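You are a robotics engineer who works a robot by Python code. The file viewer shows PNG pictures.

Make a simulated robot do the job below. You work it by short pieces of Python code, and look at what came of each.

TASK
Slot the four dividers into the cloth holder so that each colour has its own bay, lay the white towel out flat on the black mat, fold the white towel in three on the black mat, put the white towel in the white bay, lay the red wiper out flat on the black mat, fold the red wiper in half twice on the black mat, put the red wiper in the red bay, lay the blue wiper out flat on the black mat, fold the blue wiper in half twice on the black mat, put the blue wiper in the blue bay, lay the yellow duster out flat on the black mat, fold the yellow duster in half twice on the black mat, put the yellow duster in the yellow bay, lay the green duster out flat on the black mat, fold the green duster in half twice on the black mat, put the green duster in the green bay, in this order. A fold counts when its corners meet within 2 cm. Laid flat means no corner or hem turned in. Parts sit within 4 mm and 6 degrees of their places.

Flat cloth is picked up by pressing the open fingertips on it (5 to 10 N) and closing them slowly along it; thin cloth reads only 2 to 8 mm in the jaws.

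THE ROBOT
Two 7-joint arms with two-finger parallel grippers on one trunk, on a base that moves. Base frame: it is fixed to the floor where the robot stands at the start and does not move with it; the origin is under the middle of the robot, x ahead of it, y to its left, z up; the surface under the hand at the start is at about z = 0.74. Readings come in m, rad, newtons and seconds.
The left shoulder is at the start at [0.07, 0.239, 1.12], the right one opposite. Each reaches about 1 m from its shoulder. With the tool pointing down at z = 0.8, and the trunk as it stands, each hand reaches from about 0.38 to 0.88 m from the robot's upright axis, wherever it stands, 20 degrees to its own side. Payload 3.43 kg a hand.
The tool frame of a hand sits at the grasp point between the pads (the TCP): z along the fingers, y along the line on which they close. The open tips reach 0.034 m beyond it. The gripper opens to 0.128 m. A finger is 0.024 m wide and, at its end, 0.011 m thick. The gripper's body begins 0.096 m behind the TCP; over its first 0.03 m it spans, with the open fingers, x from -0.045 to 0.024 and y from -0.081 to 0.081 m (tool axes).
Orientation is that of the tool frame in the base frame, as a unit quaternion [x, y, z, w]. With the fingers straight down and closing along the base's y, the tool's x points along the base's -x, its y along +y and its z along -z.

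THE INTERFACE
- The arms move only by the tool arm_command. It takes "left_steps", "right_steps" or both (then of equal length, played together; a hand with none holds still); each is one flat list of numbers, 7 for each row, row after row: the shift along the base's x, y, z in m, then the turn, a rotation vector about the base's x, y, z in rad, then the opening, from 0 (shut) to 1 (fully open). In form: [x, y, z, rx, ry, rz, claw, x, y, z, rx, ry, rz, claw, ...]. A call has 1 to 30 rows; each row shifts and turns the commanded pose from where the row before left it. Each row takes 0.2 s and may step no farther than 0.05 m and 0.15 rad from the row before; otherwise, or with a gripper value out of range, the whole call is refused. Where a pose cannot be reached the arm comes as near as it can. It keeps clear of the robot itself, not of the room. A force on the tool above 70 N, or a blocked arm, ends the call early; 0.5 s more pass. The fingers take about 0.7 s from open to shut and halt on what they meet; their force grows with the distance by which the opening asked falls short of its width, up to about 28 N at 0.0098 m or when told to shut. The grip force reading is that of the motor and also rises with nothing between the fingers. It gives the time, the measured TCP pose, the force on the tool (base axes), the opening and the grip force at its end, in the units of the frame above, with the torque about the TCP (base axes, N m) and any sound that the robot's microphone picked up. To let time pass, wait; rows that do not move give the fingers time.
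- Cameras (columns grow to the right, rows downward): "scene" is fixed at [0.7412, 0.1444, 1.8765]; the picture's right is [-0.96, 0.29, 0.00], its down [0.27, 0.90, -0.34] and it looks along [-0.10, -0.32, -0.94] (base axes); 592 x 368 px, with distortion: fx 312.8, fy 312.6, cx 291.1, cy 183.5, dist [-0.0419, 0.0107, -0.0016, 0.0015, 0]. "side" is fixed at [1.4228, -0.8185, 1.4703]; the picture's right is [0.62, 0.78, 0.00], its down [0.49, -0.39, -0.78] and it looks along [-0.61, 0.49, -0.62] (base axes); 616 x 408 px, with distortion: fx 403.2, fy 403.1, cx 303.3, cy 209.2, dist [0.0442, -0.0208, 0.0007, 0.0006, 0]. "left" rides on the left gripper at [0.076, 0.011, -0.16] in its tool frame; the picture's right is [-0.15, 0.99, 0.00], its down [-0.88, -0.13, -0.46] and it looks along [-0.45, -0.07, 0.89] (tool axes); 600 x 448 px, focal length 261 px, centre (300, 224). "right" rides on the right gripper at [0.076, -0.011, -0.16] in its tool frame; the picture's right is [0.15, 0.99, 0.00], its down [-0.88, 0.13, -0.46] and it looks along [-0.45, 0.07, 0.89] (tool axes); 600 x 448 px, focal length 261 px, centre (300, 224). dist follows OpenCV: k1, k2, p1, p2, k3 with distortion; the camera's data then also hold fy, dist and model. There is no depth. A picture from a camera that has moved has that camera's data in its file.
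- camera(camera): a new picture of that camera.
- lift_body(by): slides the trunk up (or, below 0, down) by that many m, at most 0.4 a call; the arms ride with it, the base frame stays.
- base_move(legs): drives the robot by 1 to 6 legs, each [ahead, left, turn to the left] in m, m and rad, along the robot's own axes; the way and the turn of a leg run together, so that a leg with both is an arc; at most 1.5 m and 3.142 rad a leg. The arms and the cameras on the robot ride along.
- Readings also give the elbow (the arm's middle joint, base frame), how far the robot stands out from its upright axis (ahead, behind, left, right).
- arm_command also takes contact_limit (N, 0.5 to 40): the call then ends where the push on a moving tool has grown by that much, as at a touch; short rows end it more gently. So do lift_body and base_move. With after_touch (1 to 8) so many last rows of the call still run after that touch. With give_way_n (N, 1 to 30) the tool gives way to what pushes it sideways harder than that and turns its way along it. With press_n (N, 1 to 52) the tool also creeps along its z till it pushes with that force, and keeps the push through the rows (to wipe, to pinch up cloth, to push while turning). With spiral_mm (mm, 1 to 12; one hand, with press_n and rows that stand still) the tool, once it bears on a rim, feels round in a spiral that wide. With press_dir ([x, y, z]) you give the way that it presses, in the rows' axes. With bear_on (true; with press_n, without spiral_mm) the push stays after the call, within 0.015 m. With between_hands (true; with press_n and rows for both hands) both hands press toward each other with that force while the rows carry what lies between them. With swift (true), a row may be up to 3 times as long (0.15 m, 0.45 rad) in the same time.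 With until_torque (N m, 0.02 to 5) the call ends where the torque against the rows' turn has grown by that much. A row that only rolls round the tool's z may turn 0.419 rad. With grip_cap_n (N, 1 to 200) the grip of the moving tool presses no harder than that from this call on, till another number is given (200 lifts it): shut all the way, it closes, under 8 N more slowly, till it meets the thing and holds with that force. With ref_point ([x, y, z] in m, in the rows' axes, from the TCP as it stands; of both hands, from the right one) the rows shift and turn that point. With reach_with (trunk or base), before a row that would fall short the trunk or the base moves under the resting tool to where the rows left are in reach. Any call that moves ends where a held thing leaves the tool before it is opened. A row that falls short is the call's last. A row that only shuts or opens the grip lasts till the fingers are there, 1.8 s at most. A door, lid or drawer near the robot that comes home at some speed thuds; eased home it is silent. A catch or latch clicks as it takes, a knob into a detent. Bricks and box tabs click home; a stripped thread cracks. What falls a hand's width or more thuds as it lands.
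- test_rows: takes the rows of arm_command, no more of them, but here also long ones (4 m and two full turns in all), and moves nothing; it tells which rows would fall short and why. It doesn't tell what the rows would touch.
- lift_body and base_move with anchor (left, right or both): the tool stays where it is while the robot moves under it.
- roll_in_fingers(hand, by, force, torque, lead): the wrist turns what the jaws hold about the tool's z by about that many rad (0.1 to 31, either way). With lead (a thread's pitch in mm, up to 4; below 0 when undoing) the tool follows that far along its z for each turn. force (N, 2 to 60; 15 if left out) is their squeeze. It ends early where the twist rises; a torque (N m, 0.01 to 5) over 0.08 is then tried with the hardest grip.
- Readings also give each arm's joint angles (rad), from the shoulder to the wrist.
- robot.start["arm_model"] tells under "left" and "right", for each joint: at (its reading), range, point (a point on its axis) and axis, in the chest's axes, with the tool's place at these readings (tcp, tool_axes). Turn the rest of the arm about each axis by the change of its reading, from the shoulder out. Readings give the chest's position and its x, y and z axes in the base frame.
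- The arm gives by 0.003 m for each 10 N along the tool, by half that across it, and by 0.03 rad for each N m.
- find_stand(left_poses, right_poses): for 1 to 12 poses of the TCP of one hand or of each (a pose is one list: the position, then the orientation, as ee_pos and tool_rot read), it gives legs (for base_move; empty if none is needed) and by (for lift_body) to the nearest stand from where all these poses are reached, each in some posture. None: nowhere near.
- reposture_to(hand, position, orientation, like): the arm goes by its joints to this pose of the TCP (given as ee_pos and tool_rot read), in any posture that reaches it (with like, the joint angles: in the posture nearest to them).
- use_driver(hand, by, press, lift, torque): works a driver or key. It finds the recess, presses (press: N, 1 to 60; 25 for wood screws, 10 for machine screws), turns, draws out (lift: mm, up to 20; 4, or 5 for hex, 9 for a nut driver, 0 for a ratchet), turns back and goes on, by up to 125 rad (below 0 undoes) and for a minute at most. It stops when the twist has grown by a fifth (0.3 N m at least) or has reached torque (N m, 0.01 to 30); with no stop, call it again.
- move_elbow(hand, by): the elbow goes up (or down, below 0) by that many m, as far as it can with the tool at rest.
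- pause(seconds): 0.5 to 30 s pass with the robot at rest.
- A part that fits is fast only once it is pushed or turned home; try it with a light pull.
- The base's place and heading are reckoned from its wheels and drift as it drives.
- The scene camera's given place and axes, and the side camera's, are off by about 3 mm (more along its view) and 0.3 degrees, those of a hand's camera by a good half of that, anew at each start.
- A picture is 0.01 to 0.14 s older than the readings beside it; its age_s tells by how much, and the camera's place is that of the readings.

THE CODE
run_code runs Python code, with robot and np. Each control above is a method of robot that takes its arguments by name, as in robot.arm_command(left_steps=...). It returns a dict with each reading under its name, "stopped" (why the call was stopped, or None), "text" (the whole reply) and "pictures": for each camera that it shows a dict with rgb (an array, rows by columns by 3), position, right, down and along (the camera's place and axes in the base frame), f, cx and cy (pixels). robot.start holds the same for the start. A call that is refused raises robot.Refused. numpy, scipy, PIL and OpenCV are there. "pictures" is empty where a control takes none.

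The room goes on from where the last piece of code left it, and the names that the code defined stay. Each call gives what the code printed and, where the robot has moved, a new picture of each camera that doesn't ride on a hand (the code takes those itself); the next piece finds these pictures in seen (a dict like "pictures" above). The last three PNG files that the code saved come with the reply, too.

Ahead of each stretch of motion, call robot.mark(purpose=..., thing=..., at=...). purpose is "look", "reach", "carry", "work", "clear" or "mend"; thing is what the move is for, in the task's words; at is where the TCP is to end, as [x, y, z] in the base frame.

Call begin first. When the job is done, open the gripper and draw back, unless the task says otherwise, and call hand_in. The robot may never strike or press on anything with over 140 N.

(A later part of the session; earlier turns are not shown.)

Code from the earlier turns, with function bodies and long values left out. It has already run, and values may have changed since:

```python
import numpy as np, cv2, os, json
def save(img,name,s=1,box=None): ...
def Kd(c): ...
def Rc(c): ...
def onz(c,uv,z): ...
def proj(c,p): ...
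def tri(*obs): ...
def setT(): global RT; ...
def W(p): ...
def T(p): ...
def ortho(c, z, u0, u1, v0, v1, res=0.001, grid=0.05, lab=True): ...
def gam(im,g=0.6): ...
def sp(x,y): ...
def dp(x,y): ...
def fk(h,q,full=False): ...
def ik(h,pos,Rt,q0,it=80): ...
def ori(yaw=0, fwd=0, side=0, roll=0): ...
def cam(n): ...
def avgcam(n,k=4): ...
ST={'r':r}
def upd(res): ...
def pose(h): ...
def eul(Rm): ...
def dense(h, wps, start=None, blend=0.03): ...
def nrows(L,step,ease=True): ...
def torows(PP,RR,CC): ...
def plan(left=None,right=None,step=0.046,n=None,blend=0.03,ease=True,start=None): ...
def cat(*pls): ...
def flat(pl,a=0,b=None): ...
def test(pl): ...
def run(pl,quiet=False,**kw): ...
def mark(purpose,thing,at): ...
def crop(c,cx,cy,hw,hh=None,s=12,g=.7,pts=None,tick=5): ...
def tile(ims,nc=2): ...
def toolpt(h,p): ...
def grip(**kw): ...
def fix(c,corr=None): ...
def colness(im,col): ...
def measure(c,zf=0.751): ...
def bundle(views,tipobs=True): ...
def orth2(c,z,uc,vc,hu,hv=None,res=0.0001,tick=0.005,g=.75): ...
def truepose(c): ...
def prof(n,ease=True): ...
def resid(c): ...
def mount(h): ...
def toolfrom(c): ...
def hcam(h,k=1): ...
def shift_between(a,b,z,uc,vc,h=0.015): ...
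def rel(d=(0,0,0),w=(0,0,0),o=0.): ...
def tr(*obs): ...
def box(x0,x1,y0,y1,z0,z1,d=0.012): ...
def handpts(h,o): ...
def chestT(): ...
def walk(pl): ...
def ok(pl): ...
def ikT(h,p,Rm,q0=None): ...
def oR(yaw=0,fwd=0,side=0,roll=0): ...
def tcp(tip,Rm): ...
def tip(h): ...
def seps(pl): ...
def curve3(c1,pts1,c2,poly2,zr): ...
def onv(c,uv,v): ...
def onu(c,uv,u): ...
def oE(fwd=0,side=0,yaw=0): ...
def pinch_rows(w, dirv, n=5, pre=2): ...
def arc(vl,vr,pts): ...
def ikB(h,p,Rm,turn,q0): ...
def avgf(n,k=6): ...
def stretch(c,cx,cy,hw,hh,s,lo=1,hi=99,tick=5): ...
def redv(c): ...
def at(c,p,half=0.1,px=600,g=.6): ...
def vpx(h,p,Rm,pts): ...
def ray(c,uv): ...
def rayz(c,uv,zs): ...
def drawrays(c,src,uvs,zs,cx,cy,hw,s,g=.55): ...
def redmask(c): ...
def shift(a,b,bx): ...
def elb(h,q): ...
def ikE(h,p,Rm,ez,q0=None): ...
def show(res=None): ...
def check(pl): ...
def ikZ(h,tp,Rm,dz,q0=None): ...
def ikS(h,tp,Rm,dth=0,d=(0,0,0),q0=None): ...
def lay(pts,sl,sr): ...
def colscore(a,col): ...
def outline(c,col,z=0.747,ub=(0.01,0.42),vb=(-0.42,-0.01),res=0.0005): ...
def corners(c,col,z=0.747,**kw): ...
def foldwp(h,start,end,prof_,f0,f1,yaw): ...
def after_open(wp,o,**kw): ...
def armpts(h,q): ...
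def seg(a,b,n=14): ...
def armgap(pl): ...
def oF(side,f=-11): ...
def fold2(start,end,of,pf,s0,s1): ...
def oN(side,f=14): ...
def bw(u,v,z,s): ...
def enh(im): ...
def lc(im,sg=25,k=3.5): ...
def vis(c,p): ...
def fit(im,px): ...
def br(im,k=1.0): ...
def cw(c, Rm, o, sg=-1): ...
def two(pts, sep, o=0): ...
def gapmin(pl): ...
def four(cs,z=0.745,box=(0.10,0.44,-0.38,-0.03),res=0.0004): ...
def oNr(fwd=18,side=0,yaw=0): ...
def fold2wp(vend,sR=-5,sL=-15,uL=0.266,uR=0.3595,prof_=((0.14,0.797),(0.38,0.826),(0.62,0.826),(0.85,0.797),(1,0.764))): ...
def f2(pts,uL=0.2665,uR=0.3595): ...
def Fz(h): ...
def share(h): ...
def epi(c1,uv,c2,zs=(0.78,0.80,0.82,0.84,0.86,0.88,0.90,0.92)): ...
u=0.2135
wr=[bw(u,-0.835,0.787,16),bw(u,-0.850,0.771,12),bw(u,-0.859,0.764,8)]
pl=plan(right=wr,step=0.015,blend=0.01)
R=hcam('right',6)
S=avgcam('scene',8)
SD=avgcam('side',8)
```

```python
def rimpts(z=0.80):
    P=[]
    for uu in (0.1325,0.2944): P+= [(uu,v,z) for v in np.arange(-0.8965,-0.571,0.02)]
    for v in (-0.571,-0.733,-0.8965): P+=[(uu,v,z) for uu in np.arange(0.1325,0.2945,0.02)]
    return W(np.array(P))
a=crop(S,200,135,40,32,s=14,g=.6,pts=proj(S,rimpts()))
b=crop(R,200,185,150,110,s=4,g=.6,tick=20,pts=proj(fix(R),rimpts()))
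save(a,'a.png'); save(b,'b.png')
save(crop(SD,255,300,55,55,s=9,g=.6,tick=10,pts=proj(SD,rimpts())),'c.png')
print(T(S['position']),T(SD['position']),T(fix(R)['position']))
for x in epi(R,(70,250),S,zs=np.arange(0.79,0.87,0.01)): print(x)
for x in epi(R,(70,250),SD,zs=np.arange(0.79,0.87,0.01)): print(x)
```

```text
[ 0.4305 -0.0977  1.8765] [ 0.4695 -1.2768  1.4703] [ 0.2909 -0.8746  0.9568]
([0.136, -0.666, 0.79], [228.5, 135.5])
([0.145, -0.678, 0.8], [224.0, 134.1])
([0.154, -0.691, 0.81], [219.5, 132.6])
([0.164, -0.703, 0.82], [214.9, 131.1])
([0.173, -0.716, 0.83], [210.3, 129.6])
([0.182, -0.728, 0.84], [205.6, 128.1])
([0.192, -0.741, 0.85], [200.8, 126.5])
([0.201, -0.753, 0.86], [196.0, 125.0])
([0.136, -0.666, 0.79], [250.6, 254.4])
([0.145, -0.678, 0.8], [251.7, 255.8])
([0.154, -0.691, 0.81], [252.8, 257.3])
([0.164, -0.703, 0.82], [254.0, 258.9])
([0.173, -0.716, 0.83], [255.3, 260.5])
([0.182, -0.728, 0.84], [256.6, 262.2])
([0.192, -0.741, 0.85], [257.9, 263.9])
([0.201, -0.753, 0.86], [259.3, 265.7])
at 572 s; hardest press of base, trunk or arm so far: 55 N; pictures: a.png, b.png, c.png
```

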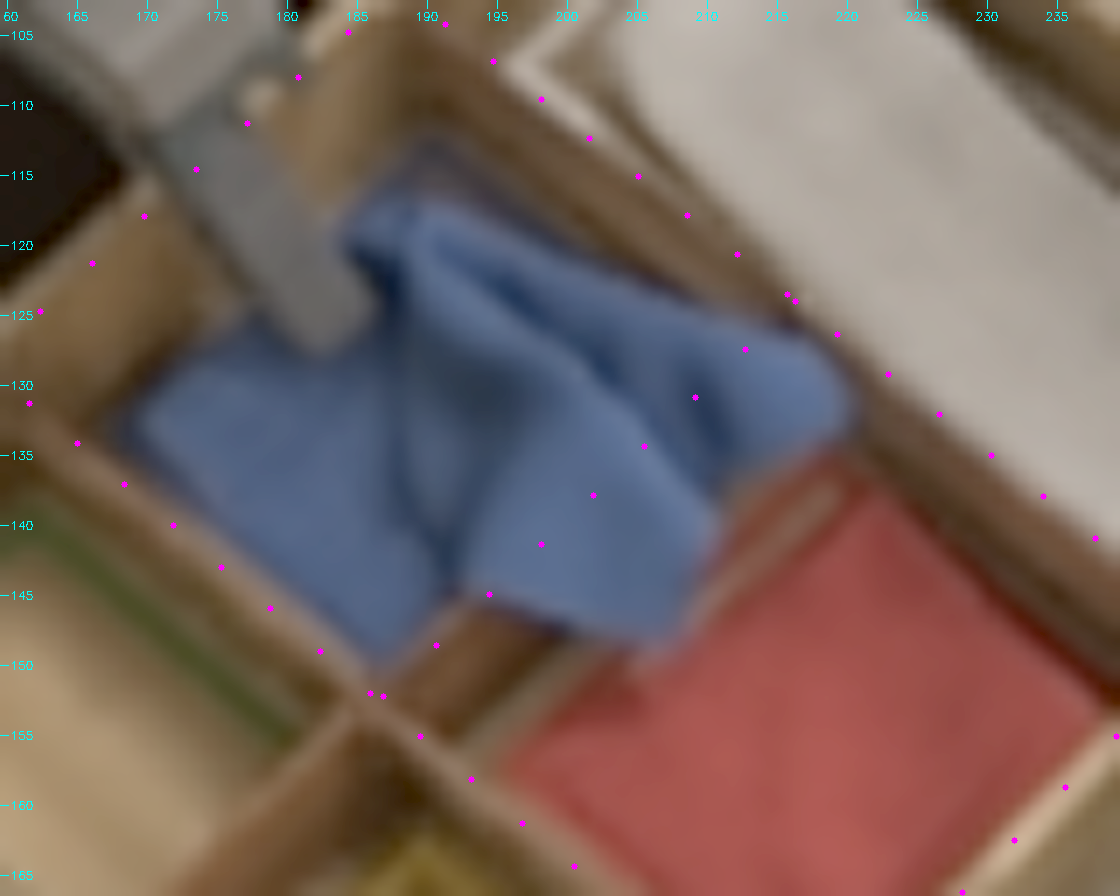

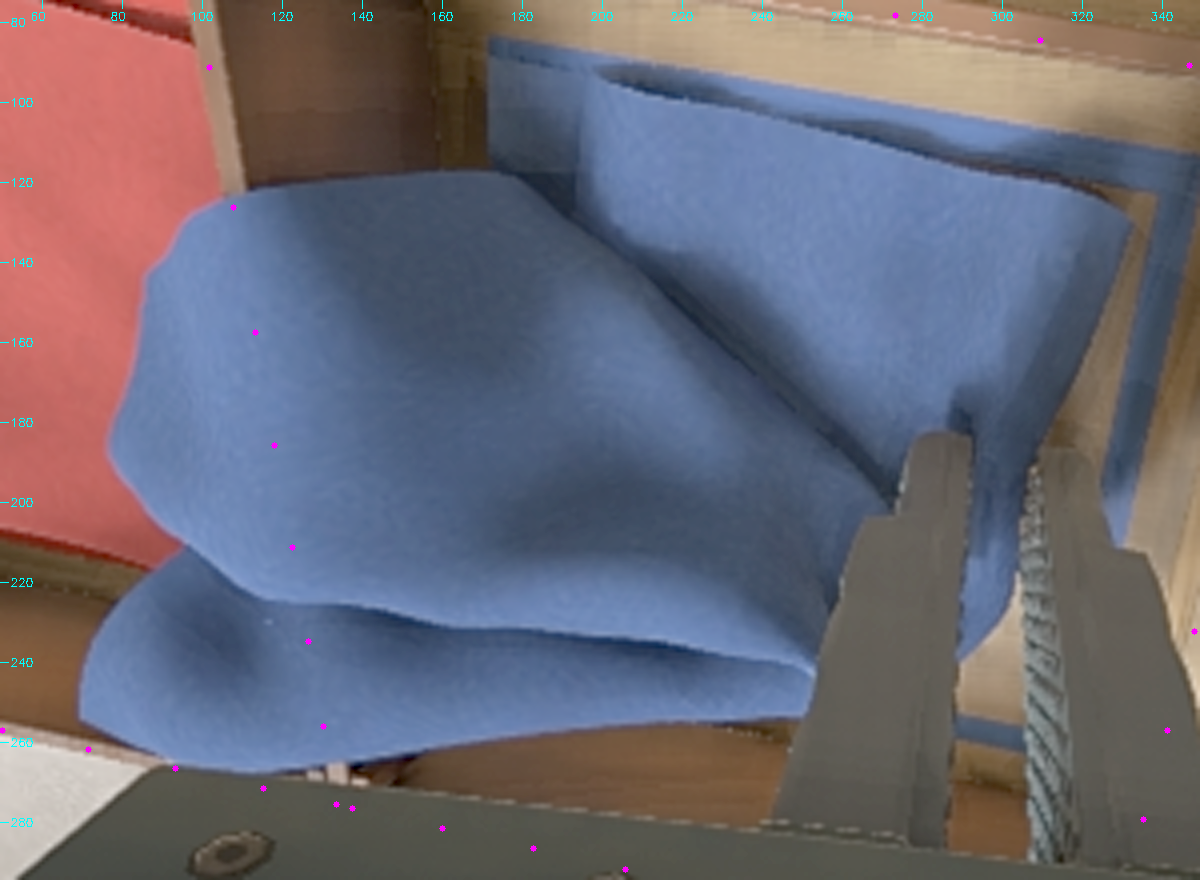

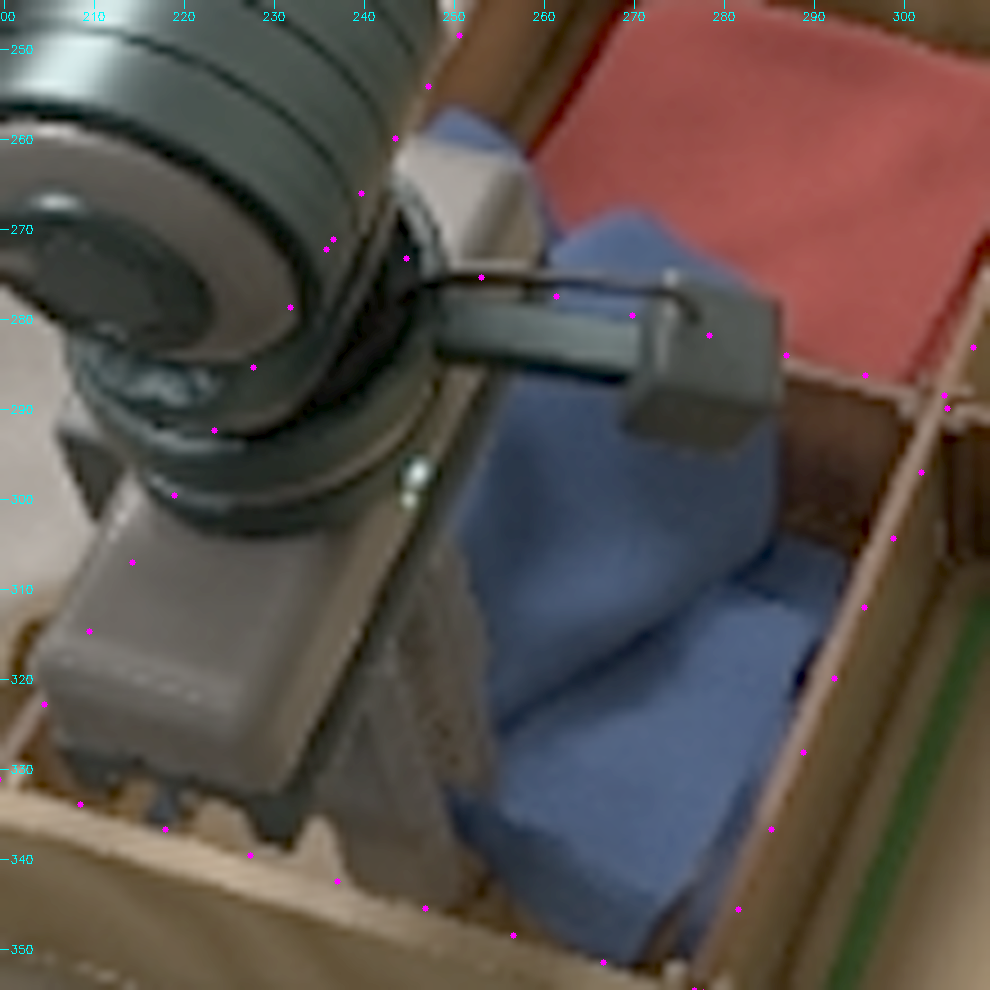

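```python
wr=[bw(0.213,-0.835,0.83,6),bw(0.215,-0.77,0.93,3),bw(0.235,-0.70,1.02,0),bw(0.27,-0.56,1.035,0)]
pl=plan(right=wr,step=0.04,blend=0.03); print(len(pl['right']),ok(pl))
mark('mend','blue wiper',wr[-1][0])
run(pl)
SD=avgcam('side',4); R=hcam('right',3); S=avgcam('scene',4); L=hcam('left',2)
save(gam(R['rgb'],.7),'a.png',2)
save(at(SD,(0.27,-0.56,0.92),0.16,900),'c.png')
save(at(S,(0.27,-0.56,0.92),0.13,900),'b.png')
```

```text
hands apart (0.546, 13) max u {'left': 0.24, 'right': 0.37} body z {'left': 0.957, 'right': 0.877} finger z {'left': 0.84, 'right': 0.759}
 | right elbow z>=1.09 margin (0.1, 6) q [ 1.86  0.88 -1.46  1.7  -1.33  1.88  0.87]
rows 13 | every row is in reach
13 True
t 575.4 stopped None
left [0.1709 0.0882 0.8788] ZYX [-91.12  -7.69   8.44] F [ 0.2 -1.1 -1. ] M [ 0.01 -0.02 -0.03] open 0.0298 gf 0.0 q [ 1.58  1.23 -1.56  2.28  1.52 -1.39 -0.52]
right [ 0.2701 -0.5596  1.0708] ZYX [179.7   -0.07   0.22] F [-0.8 -0.2 -0.2] M [-0.02 -0.06 -0.02] open 0.0115 gf 27.0 q [ 1.95  0.88 -1.57  1.72 -1.29  1.83  0.87]
  >> right joints allow a turn about the tool's z of: [2.443, -3.84]
  >> hardest press of base, trunk or arm so far: 55 N
  >> stops so far: 1
elbows [-0.062  0.399  1.106] [ 0.034 -0.784  1.218]
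at 577 s; hardest press of base, trunk or arm so far: 55 N; pictures: scene, side, a.png, c.png, b.png
```

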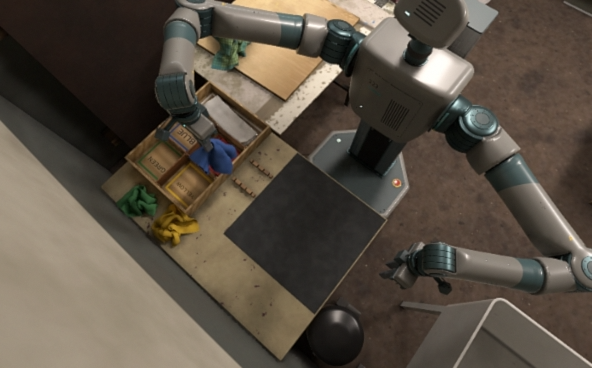

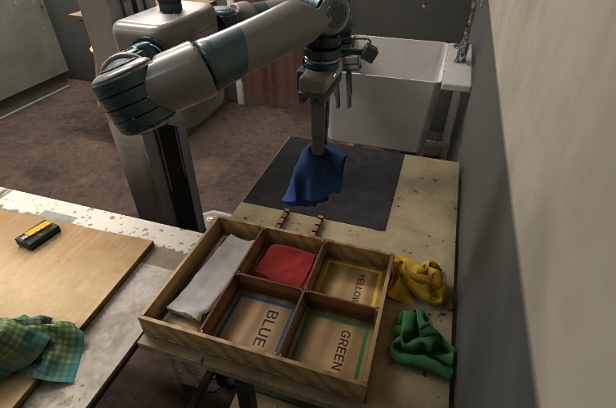

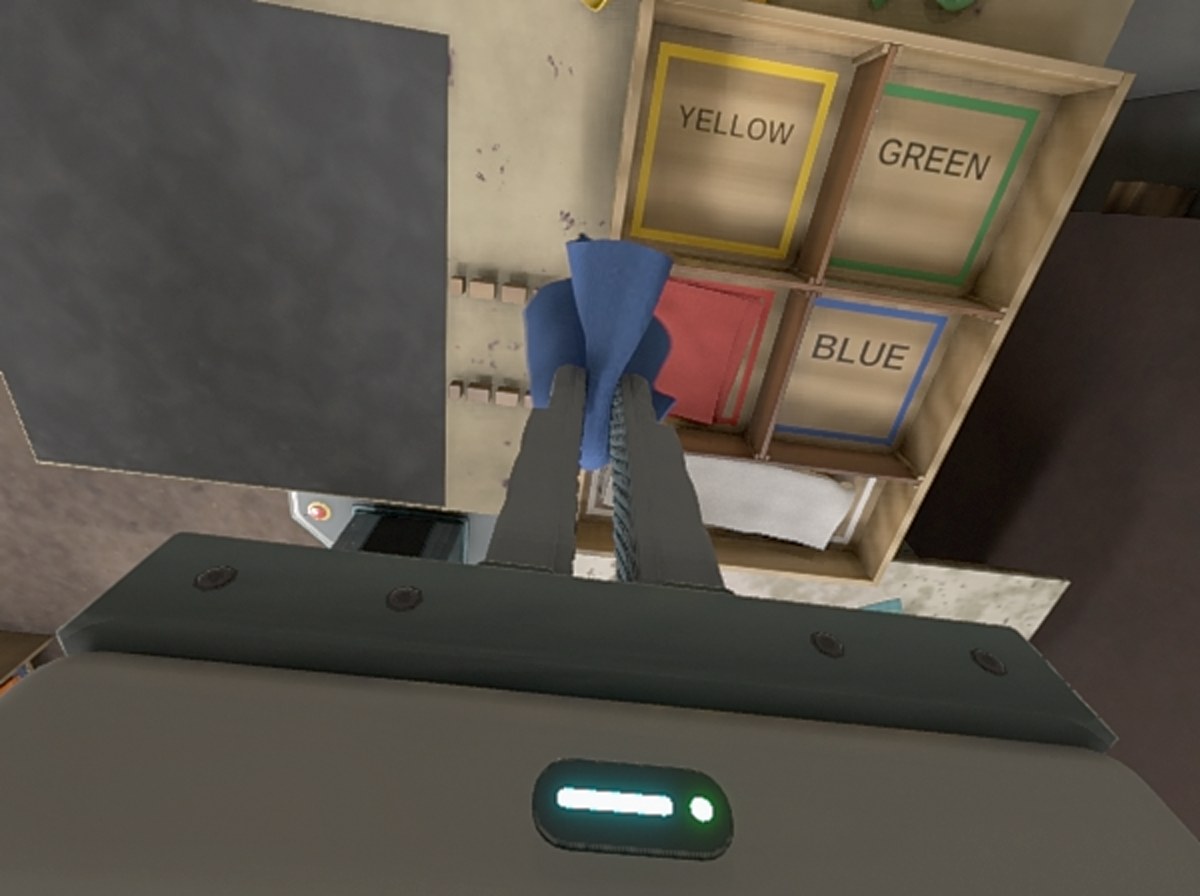

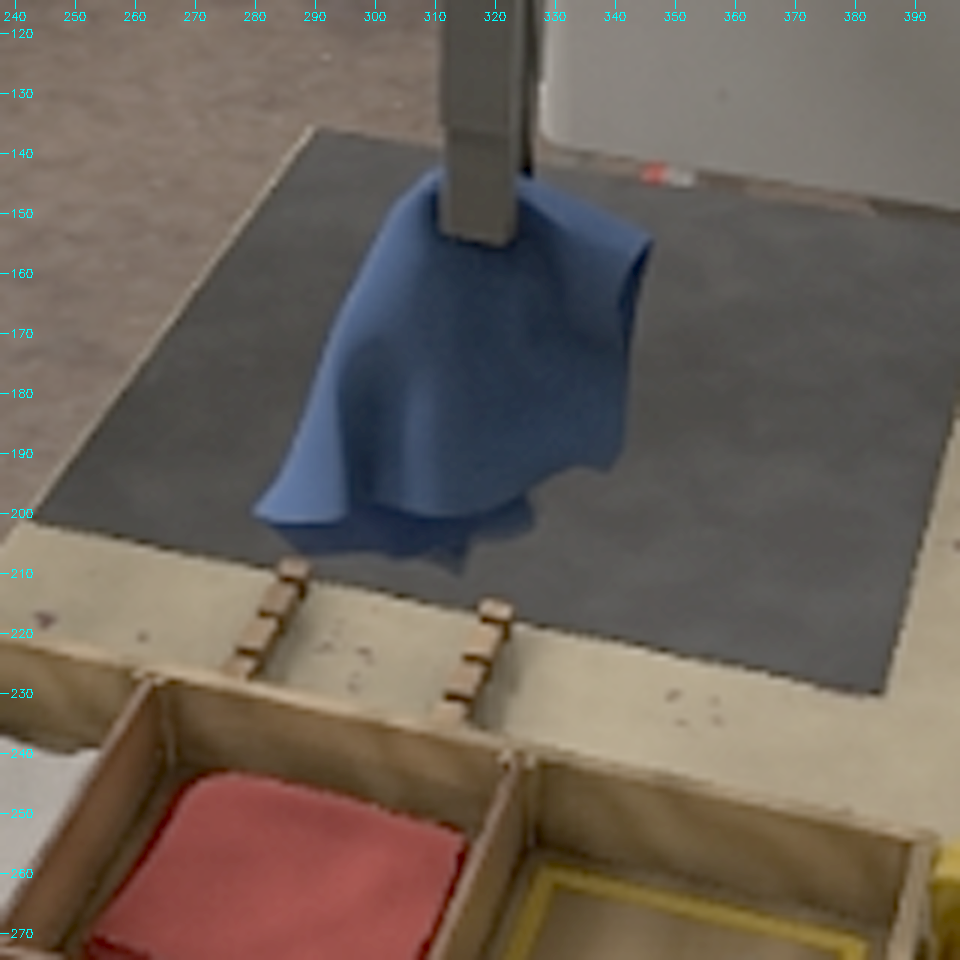

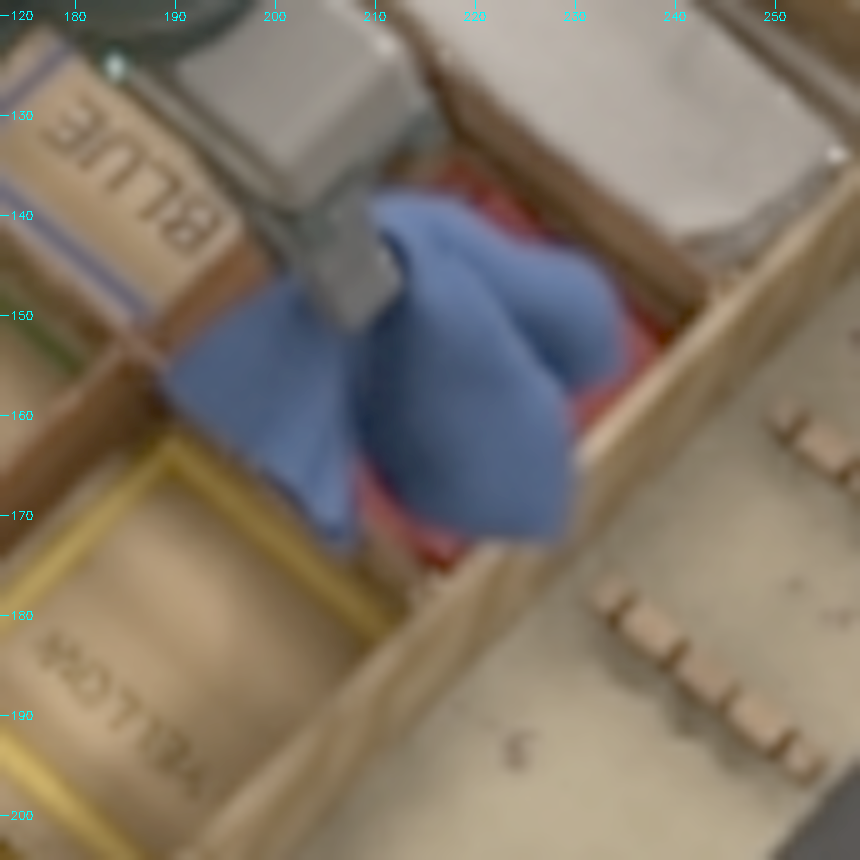

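```python
wr=[bw(0.30,-0.30,0.99,0),bw(0.318,-0.085,0.925,2),bw(0.318,-0.075,0.885,4),bw(0.318,-0.135,0.835,10),bw(0.318,-0.19,0.787,14),bw(0.318,-0.222,0.760,10)]
pl=plan(right=wr,step=0.04,blend=0.02); print(len(pl['right']),ok(pl),gapmin(cat(pl,{'left':[rel(o=0.03)]})))
mark('mend','blue wiper',wr[-1][0])
run(pl)
SD=avgcam('side',4); R=hcam('right',3); S=avgcam('scene',4); L=hcam('left',2)
save(gam(R['rgb'],.7),'a.png',2)
save(at(SD,(0.31,-0.15,0.76),0.13,900),'c.png')
save(four([S,SD,L,R],z=0.75,box=(0.18,0.42,-0.28,0.0),res=0.0005),'b.png')
```

```text
hands apart (0.075, 14) max u {'left': 0.24, 'right': 0.418} body z {'left': 0.957, 'right': 0.874} finger z {'left': 0.84, 'right': 0.757}
 | right elbow z>=1.08 margin (0.18, 6) q [ 1.52  0.3  -1.71  1.52 -1.55  1.25  1.21]
rows 20 | every row is in reach
20 True 0.07525165399521065
t 582.9 stopped None
left [0.1696 0.0887 0.8784] ZYX [-91.12  -7.69   8.44] F [ 0.8 -0.4  0.5] M [ 0.04 -0.03 -0.02] open 0.0298 gf 0.0 q [ 1.58  1.23 -1.56  2.28  1.52 -1.39 -0.52]
right [ 0.3169 -0.2277  0.7931] ZYX [179.97   0.1   -9.92] F [ 0.6 -0.2 -0.6] M [ 0.   -0.04 -0.01] open 0.0115 gf 26.3 q [ 1.53  0.3  -1.72  1.55 -1.55  1.25  1.23]
  >> right joints allow a turn about the tool's z of: [1.745, -4.189]
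  >> hardest press of base, trunk or arm so far: 55 N
  >> stops so far: 1
elbows [-0.062  0.399  1.106] [ 0.174 -0.573  1.086]
at 583 s; hardest press of base, trunk or arm so far: 55 N; pictures: scene, side, a.png, c.png, b.png
```

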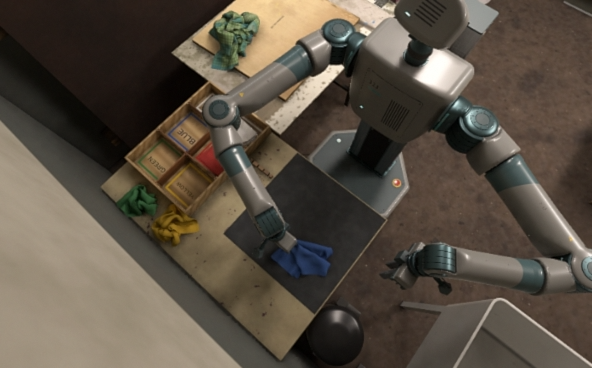

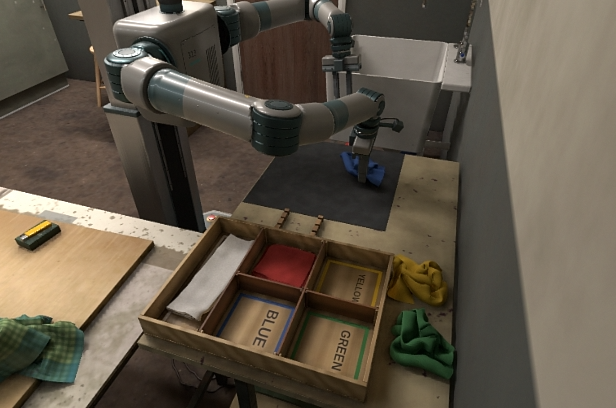

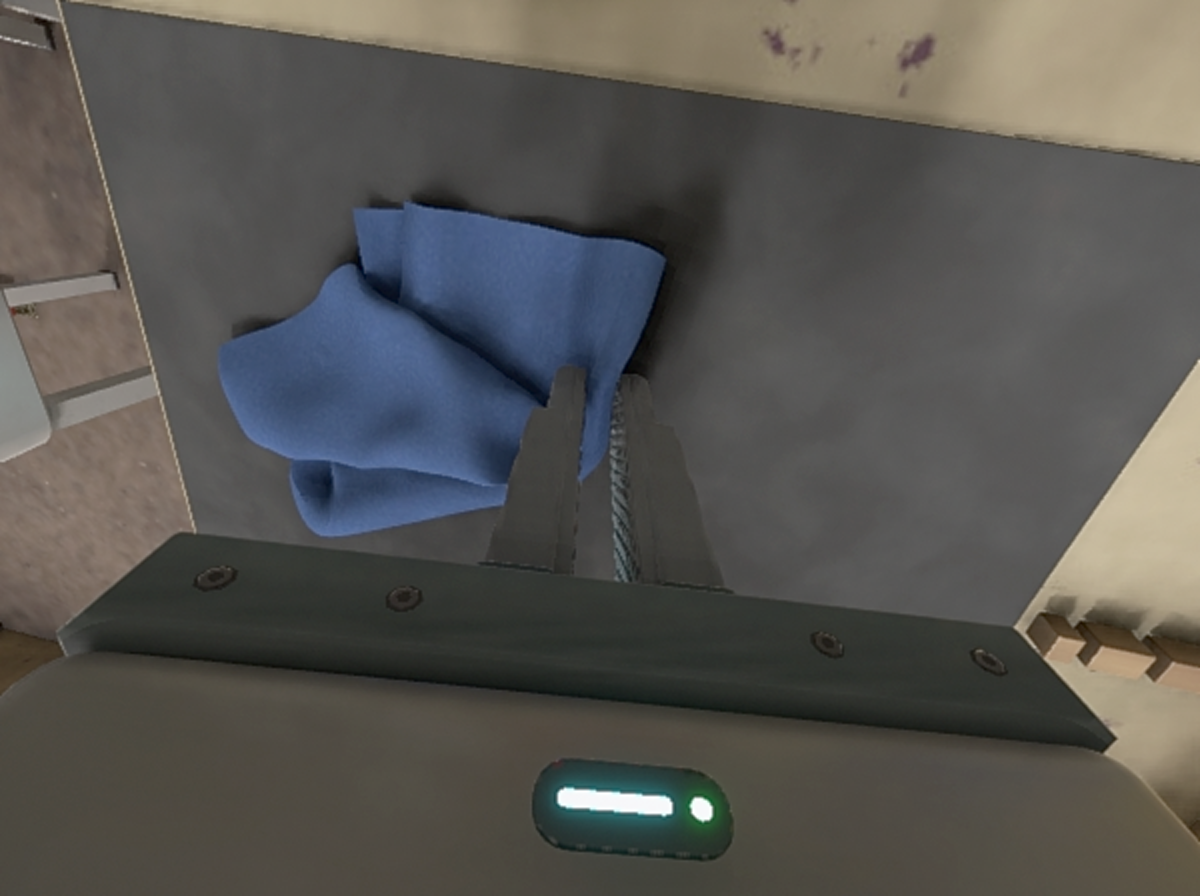

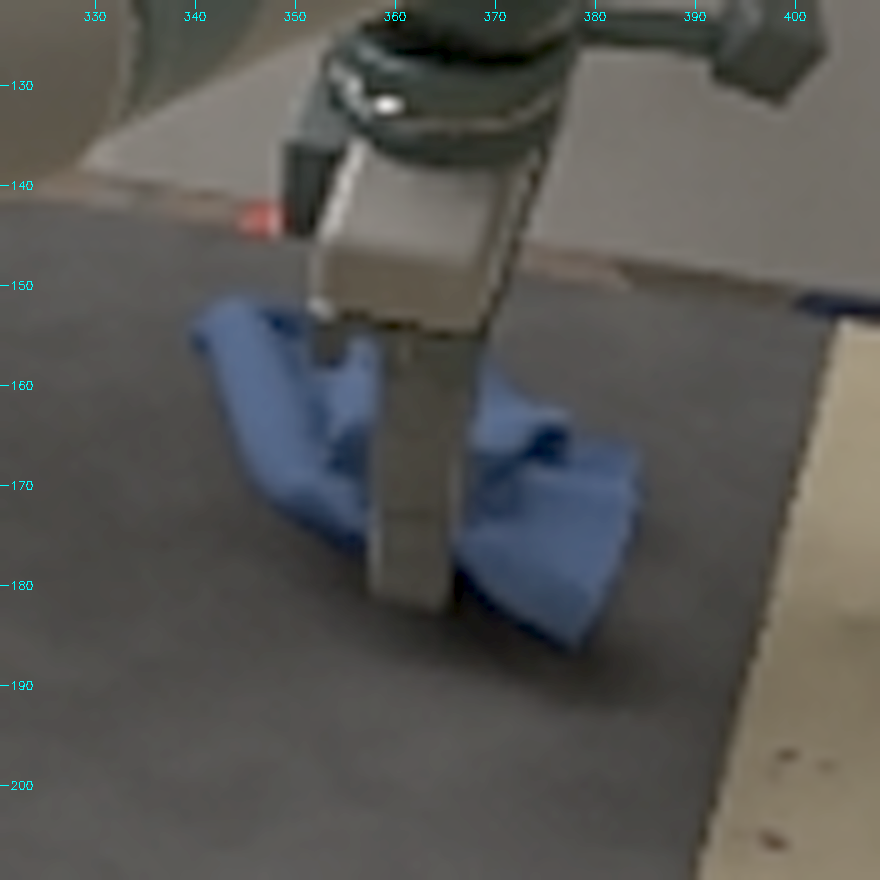

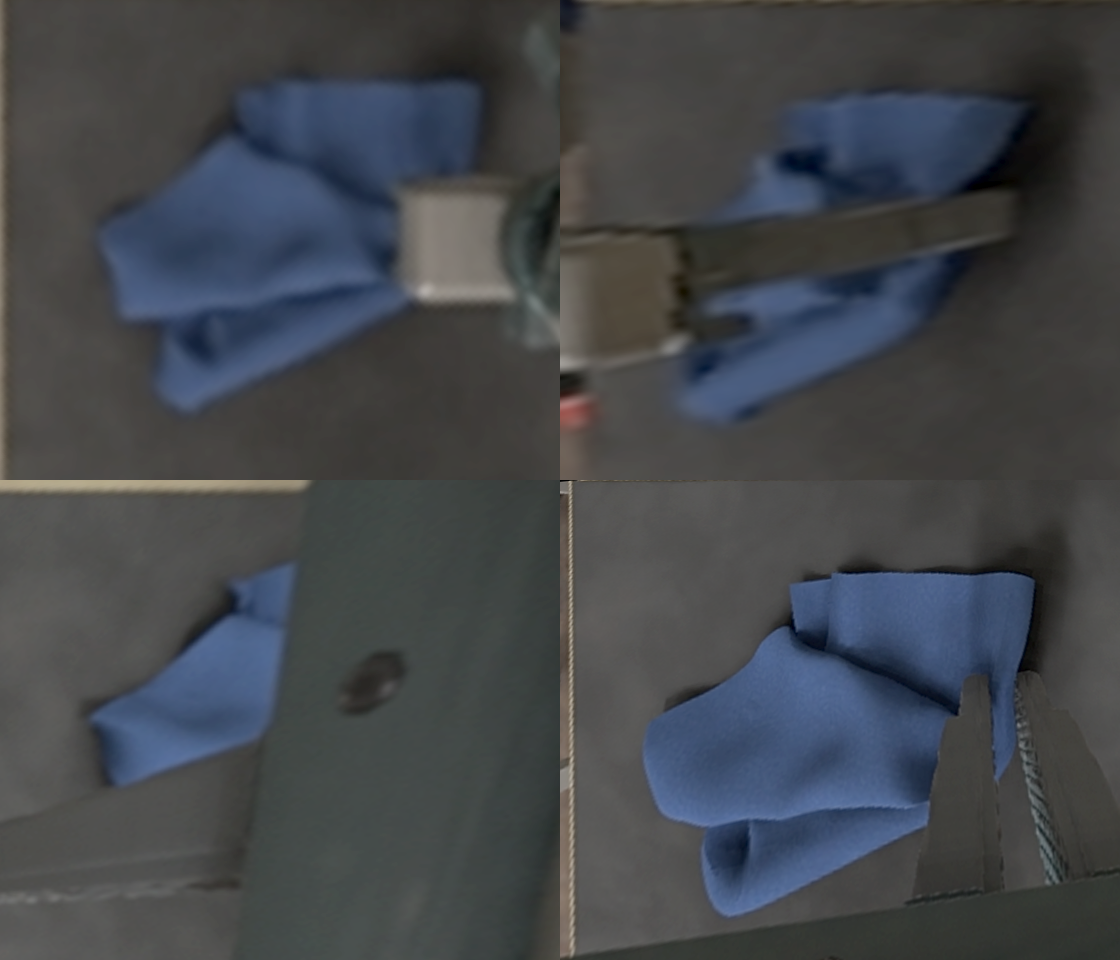

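```python
t0=tip('right'); Rr=oR(0,0,-1.2)
wr=[(tcp(t0+[0,0.002,0.045],oR(0,0,7)),oR(0,0,7),0.03),(tcp((0.345,-0.185,0.81),oR(0,0,2)),oR(0,0,2),0.03),(tcp((0.358,-0.150,0.785),Rr),Rr,0.03)]
pl=after_open(dict(right=wr),0.03,step=0.03,blend=0.015); print(len(pl['right']),ok(pl))
mark('mend','blue wiper',wr[-1][0])
run(pl)
SD=avgcam('side',4); R=hcam('right',3); S=avgcam('scene',4); L=hcam('left',2)
save(gam(R['rgb'],.7),'a.png',2)
save(at(SD,(0.31,-0.15,0.76),0.13,900),'c.png')
save(gam(ortho(fix(R),0.747,0.28,0.40,-0.26,-0.08,0.0002,0.01),.6),'b.png')
```

```text
hands apart (0.142, 7) max u {'left': 0.238, 'right': 0.458} body z {'left': 0.956, 'right': 0.873} finger z {'left': 0.839, 'right': 0.754}
 | right elbow z>=1.08 margin (0.38, 2) q [ 1.58 -0.02 -1.75  1.12 -1.49  1.43  1.13]
rows 7 | every row is in reach
7 True
t 585.1 stopped None
left [0.1695 0.0884 0.8786] ZYX [-91.12  -7.69   8.44] F [ 0.3  0.4 -0.1] M [-0.01 -0.    0.  ] open 0.0298 gf 0.0 q [ 1.58  1.23 -1.56  2.28  1.52 -1.39 -0.52]
right [ 0.36   -0.1508  0.8205] ZYX [179.95  -0.36   1.21] F [-0.7 -0.4  0.4] M [-0.01  0.03  0.  ] open 0.0296 gf 0.0 q [ 1.59 -0.02 -1.74  1.13 -1.49  1.44  1.14]
  >> right joints allow a turn about the tool's z of: [1.92, -4.014]
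  >> hardest press of base, trunk or arm so far: 55 N
  >> stops so far: 1
elbows [-0.059  0.397  1.106] [ 0.183 -0.434  1.108]
at 585 s; hardest press of base, trunk or arm so far: 55 N; pictures: scene, side, a.png, c.png, b.png
```

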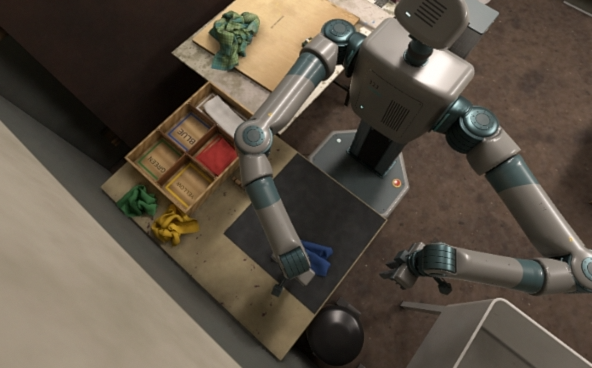

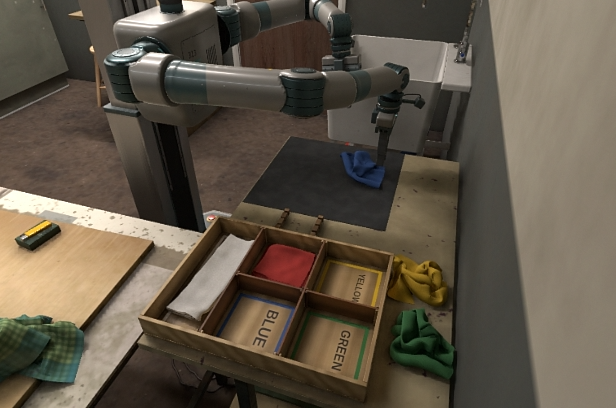

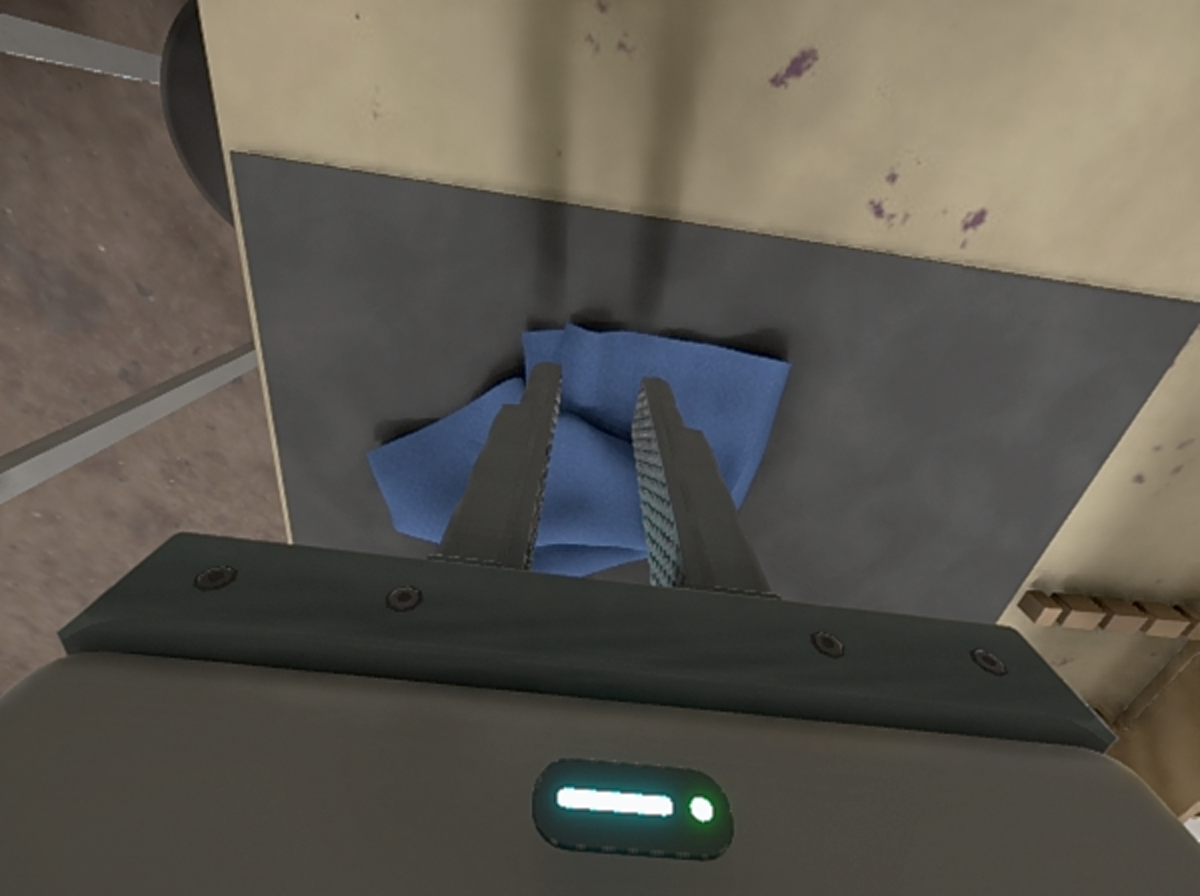

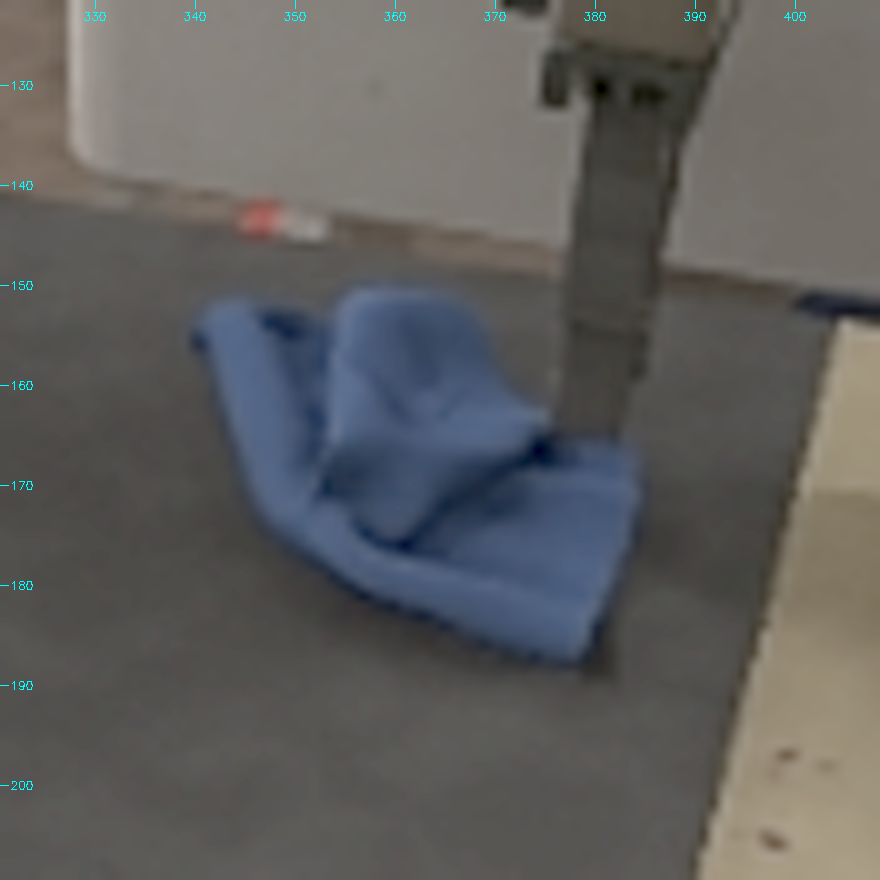

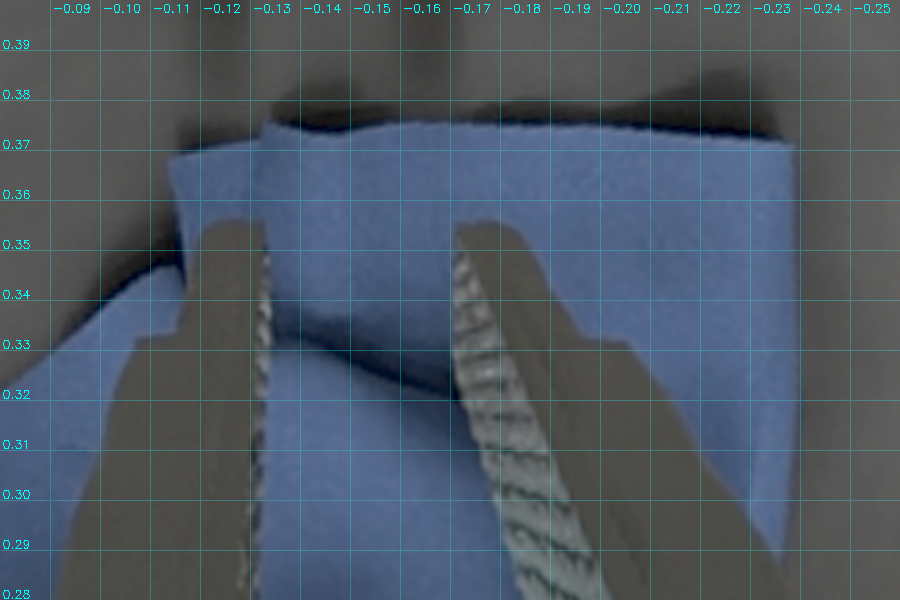

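```python
Rr=oR(0,0,0.8); t1=np.array([0.364,-0.1435,0.7465])
pl=plan(right=[(tcp(t1+[0,0,0.015],Rr),Rr,0.03),(tcp(t1,Rr),Rr,0.03)],step=0.018,blend=0.008)
mark('mend','blue wiper',tcp(t1,Rr))
run(pl,quiet=True)
def touch(hs,o,n=6.5,thr=3):
    for i in range(3):
        run({h:[rel(o=o)]*3 for h in hs},quiet=True,press_n=n,press_dir=[0,0,-1])
        if min(Fz(h) for h in hs)>thr: break
    for h in hs: print(h,share(h),tip(h).round(4))
touch(['right'],0.03)
run({'right':pinch_rows(0.03,(0,1,0),n=6,pre=0)},quiet=True,press_n=7,press_dir=[0,0,-1])
print(ST['r']['right_opening'])
run({'right':[rel((0,0,0.003)),rel((0,-0.001,0.005)),rel((0,-0.003,0.008)),rel((0,-0.004,0.008))]})
SD=avgcam('side',3); R=hcam('right',2)
save(crop(R,300,190,100,70,s=6,g=.6,tick=10),'a.png')
save(at(SD,(0.34,-0.15,0.76),0.1,900),'c.png')
```

```text
right {'F': array([-0.7, -1.7,  7.6]), 'du': np.float64(-0.0055), 'dv': np.float64(-0.0154)} [ 0.3614 -0.1426  0.7444]
0.0
t 590.2 stopped None
left [0.1696 0.0887 0.8786] ZYX [-91.12  -7.69   8.44] F [-0.6 -0.2 -0.3] M [0.02 0.01 0.01] open 0.0298 gf 0.1 q [ 1.58  1.23 -1.56  2.28  1.52 -1.39 -0.52]
right [ 0.3629 -0.1372  0.7984] ZYX [-179.8     0.45   -0.7 ] F [ 0.1 -0.6  0.4] M [-0.01  0.02  0.01] open 0.0 gf 22.1 q [ 1.55 -0.03 -1.74  1.1  -1.52  1.39  1.12]
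  >> right joints allow a turn about the tool's z of: [1.92, -4.014]
  >> hardest press of base, trunk or arm so far: 55 N
  >> stops so far: 1
elbows [-0.059  0.397  1.106] [ 0.184 -0.43   1.092]
at 590 s; hardest press of base, trunk or arm so far: 55 N; pictures: scene, side, a.png, c.png
```

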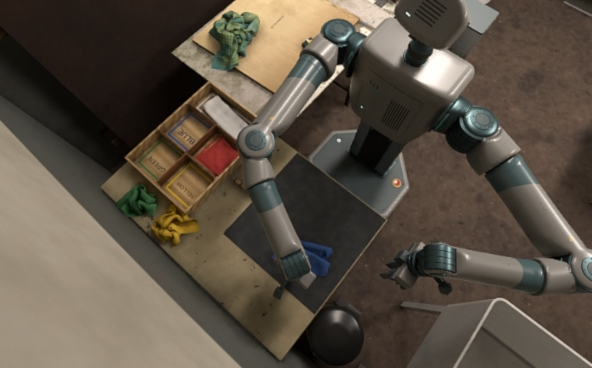

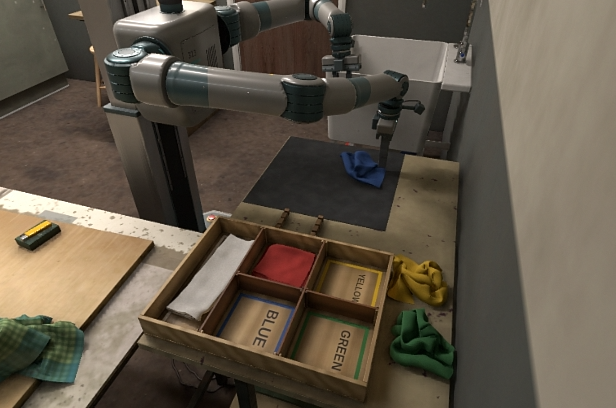

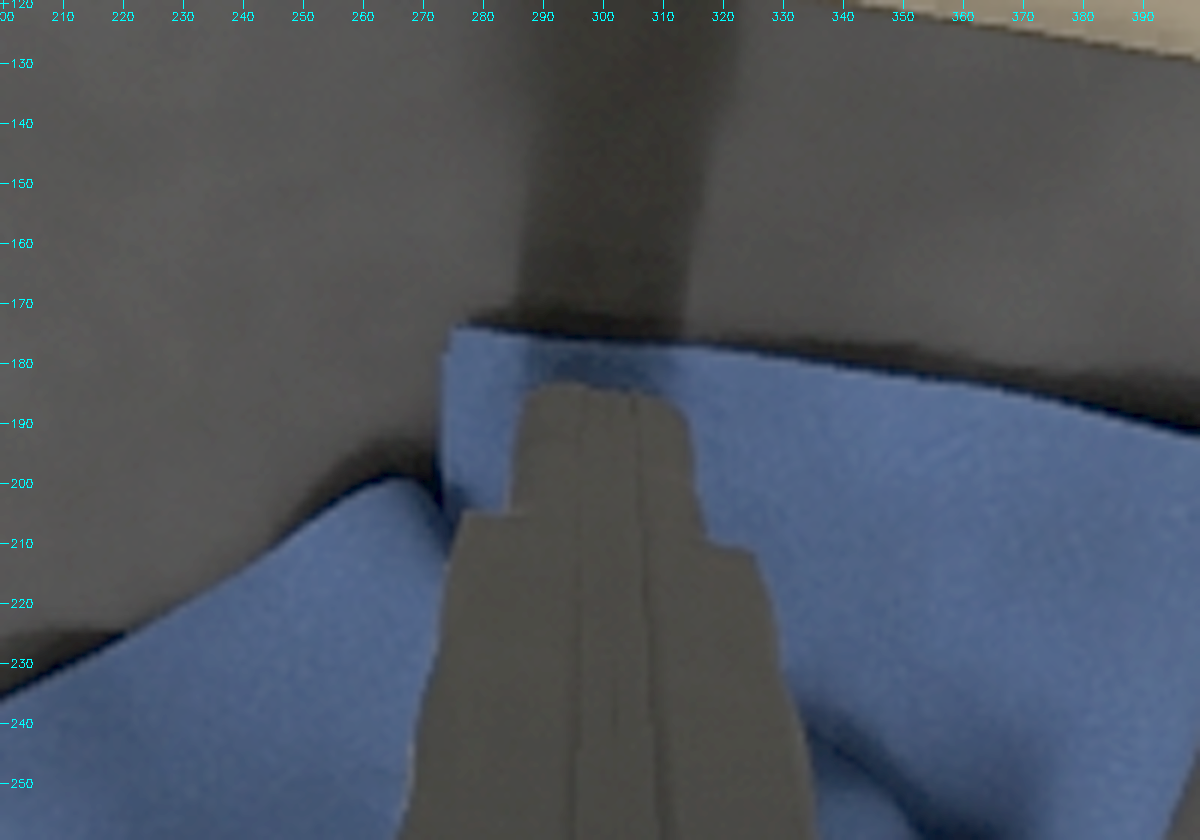

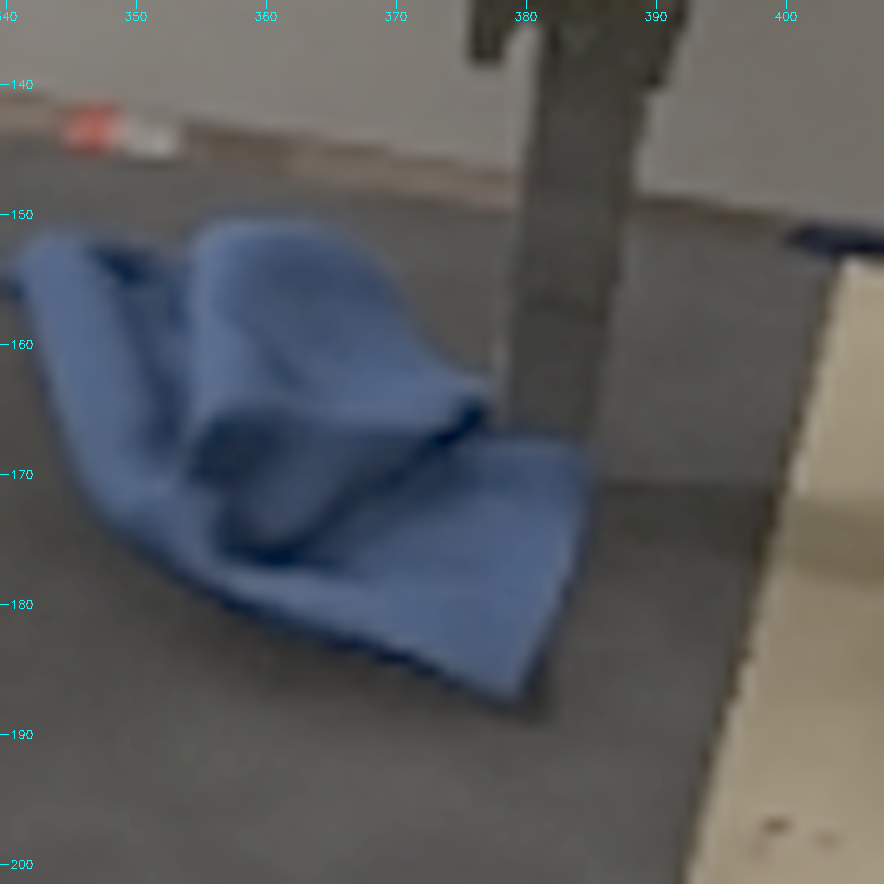

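```python
print(T(onz(fix(R),(275,174),0.745)),T(onz(fix(R),(273,200),0.745)))
Rr=oR(0,0,-1.7); t1=np.array([0.3645,-0.1275,0.7460])
pl=plan(right=[(tcp(t1+[0,0,0.016],Rr),Rr,0.032),(tcp(t1,Rr),Rr,0.032)],n=4,blend=0.006)
mark('mend','blue wiper',tcp(t1,Rr))
run(pl,quiet=True)
touch(['right'],0.032)
R=hcam('right',2); save(crop(R,300,190,60,40,s=8,g=.6,tick=10),'a.png')
```

```text
[ 0.3741 -0.1145  0.745 ] [ 0.3506 -0.1153  0.745 ]
right {'F': array([1.2, 0.5, 6.9]), 'du': np.float64(-0.0025), 'dv': np.float64(-0.0177)} [ 0.3639 -0.1282  0.7434]
at 592 s; hardest press of base, trunk or arm so far: 55 N; pictures: scene, side, a.png
```

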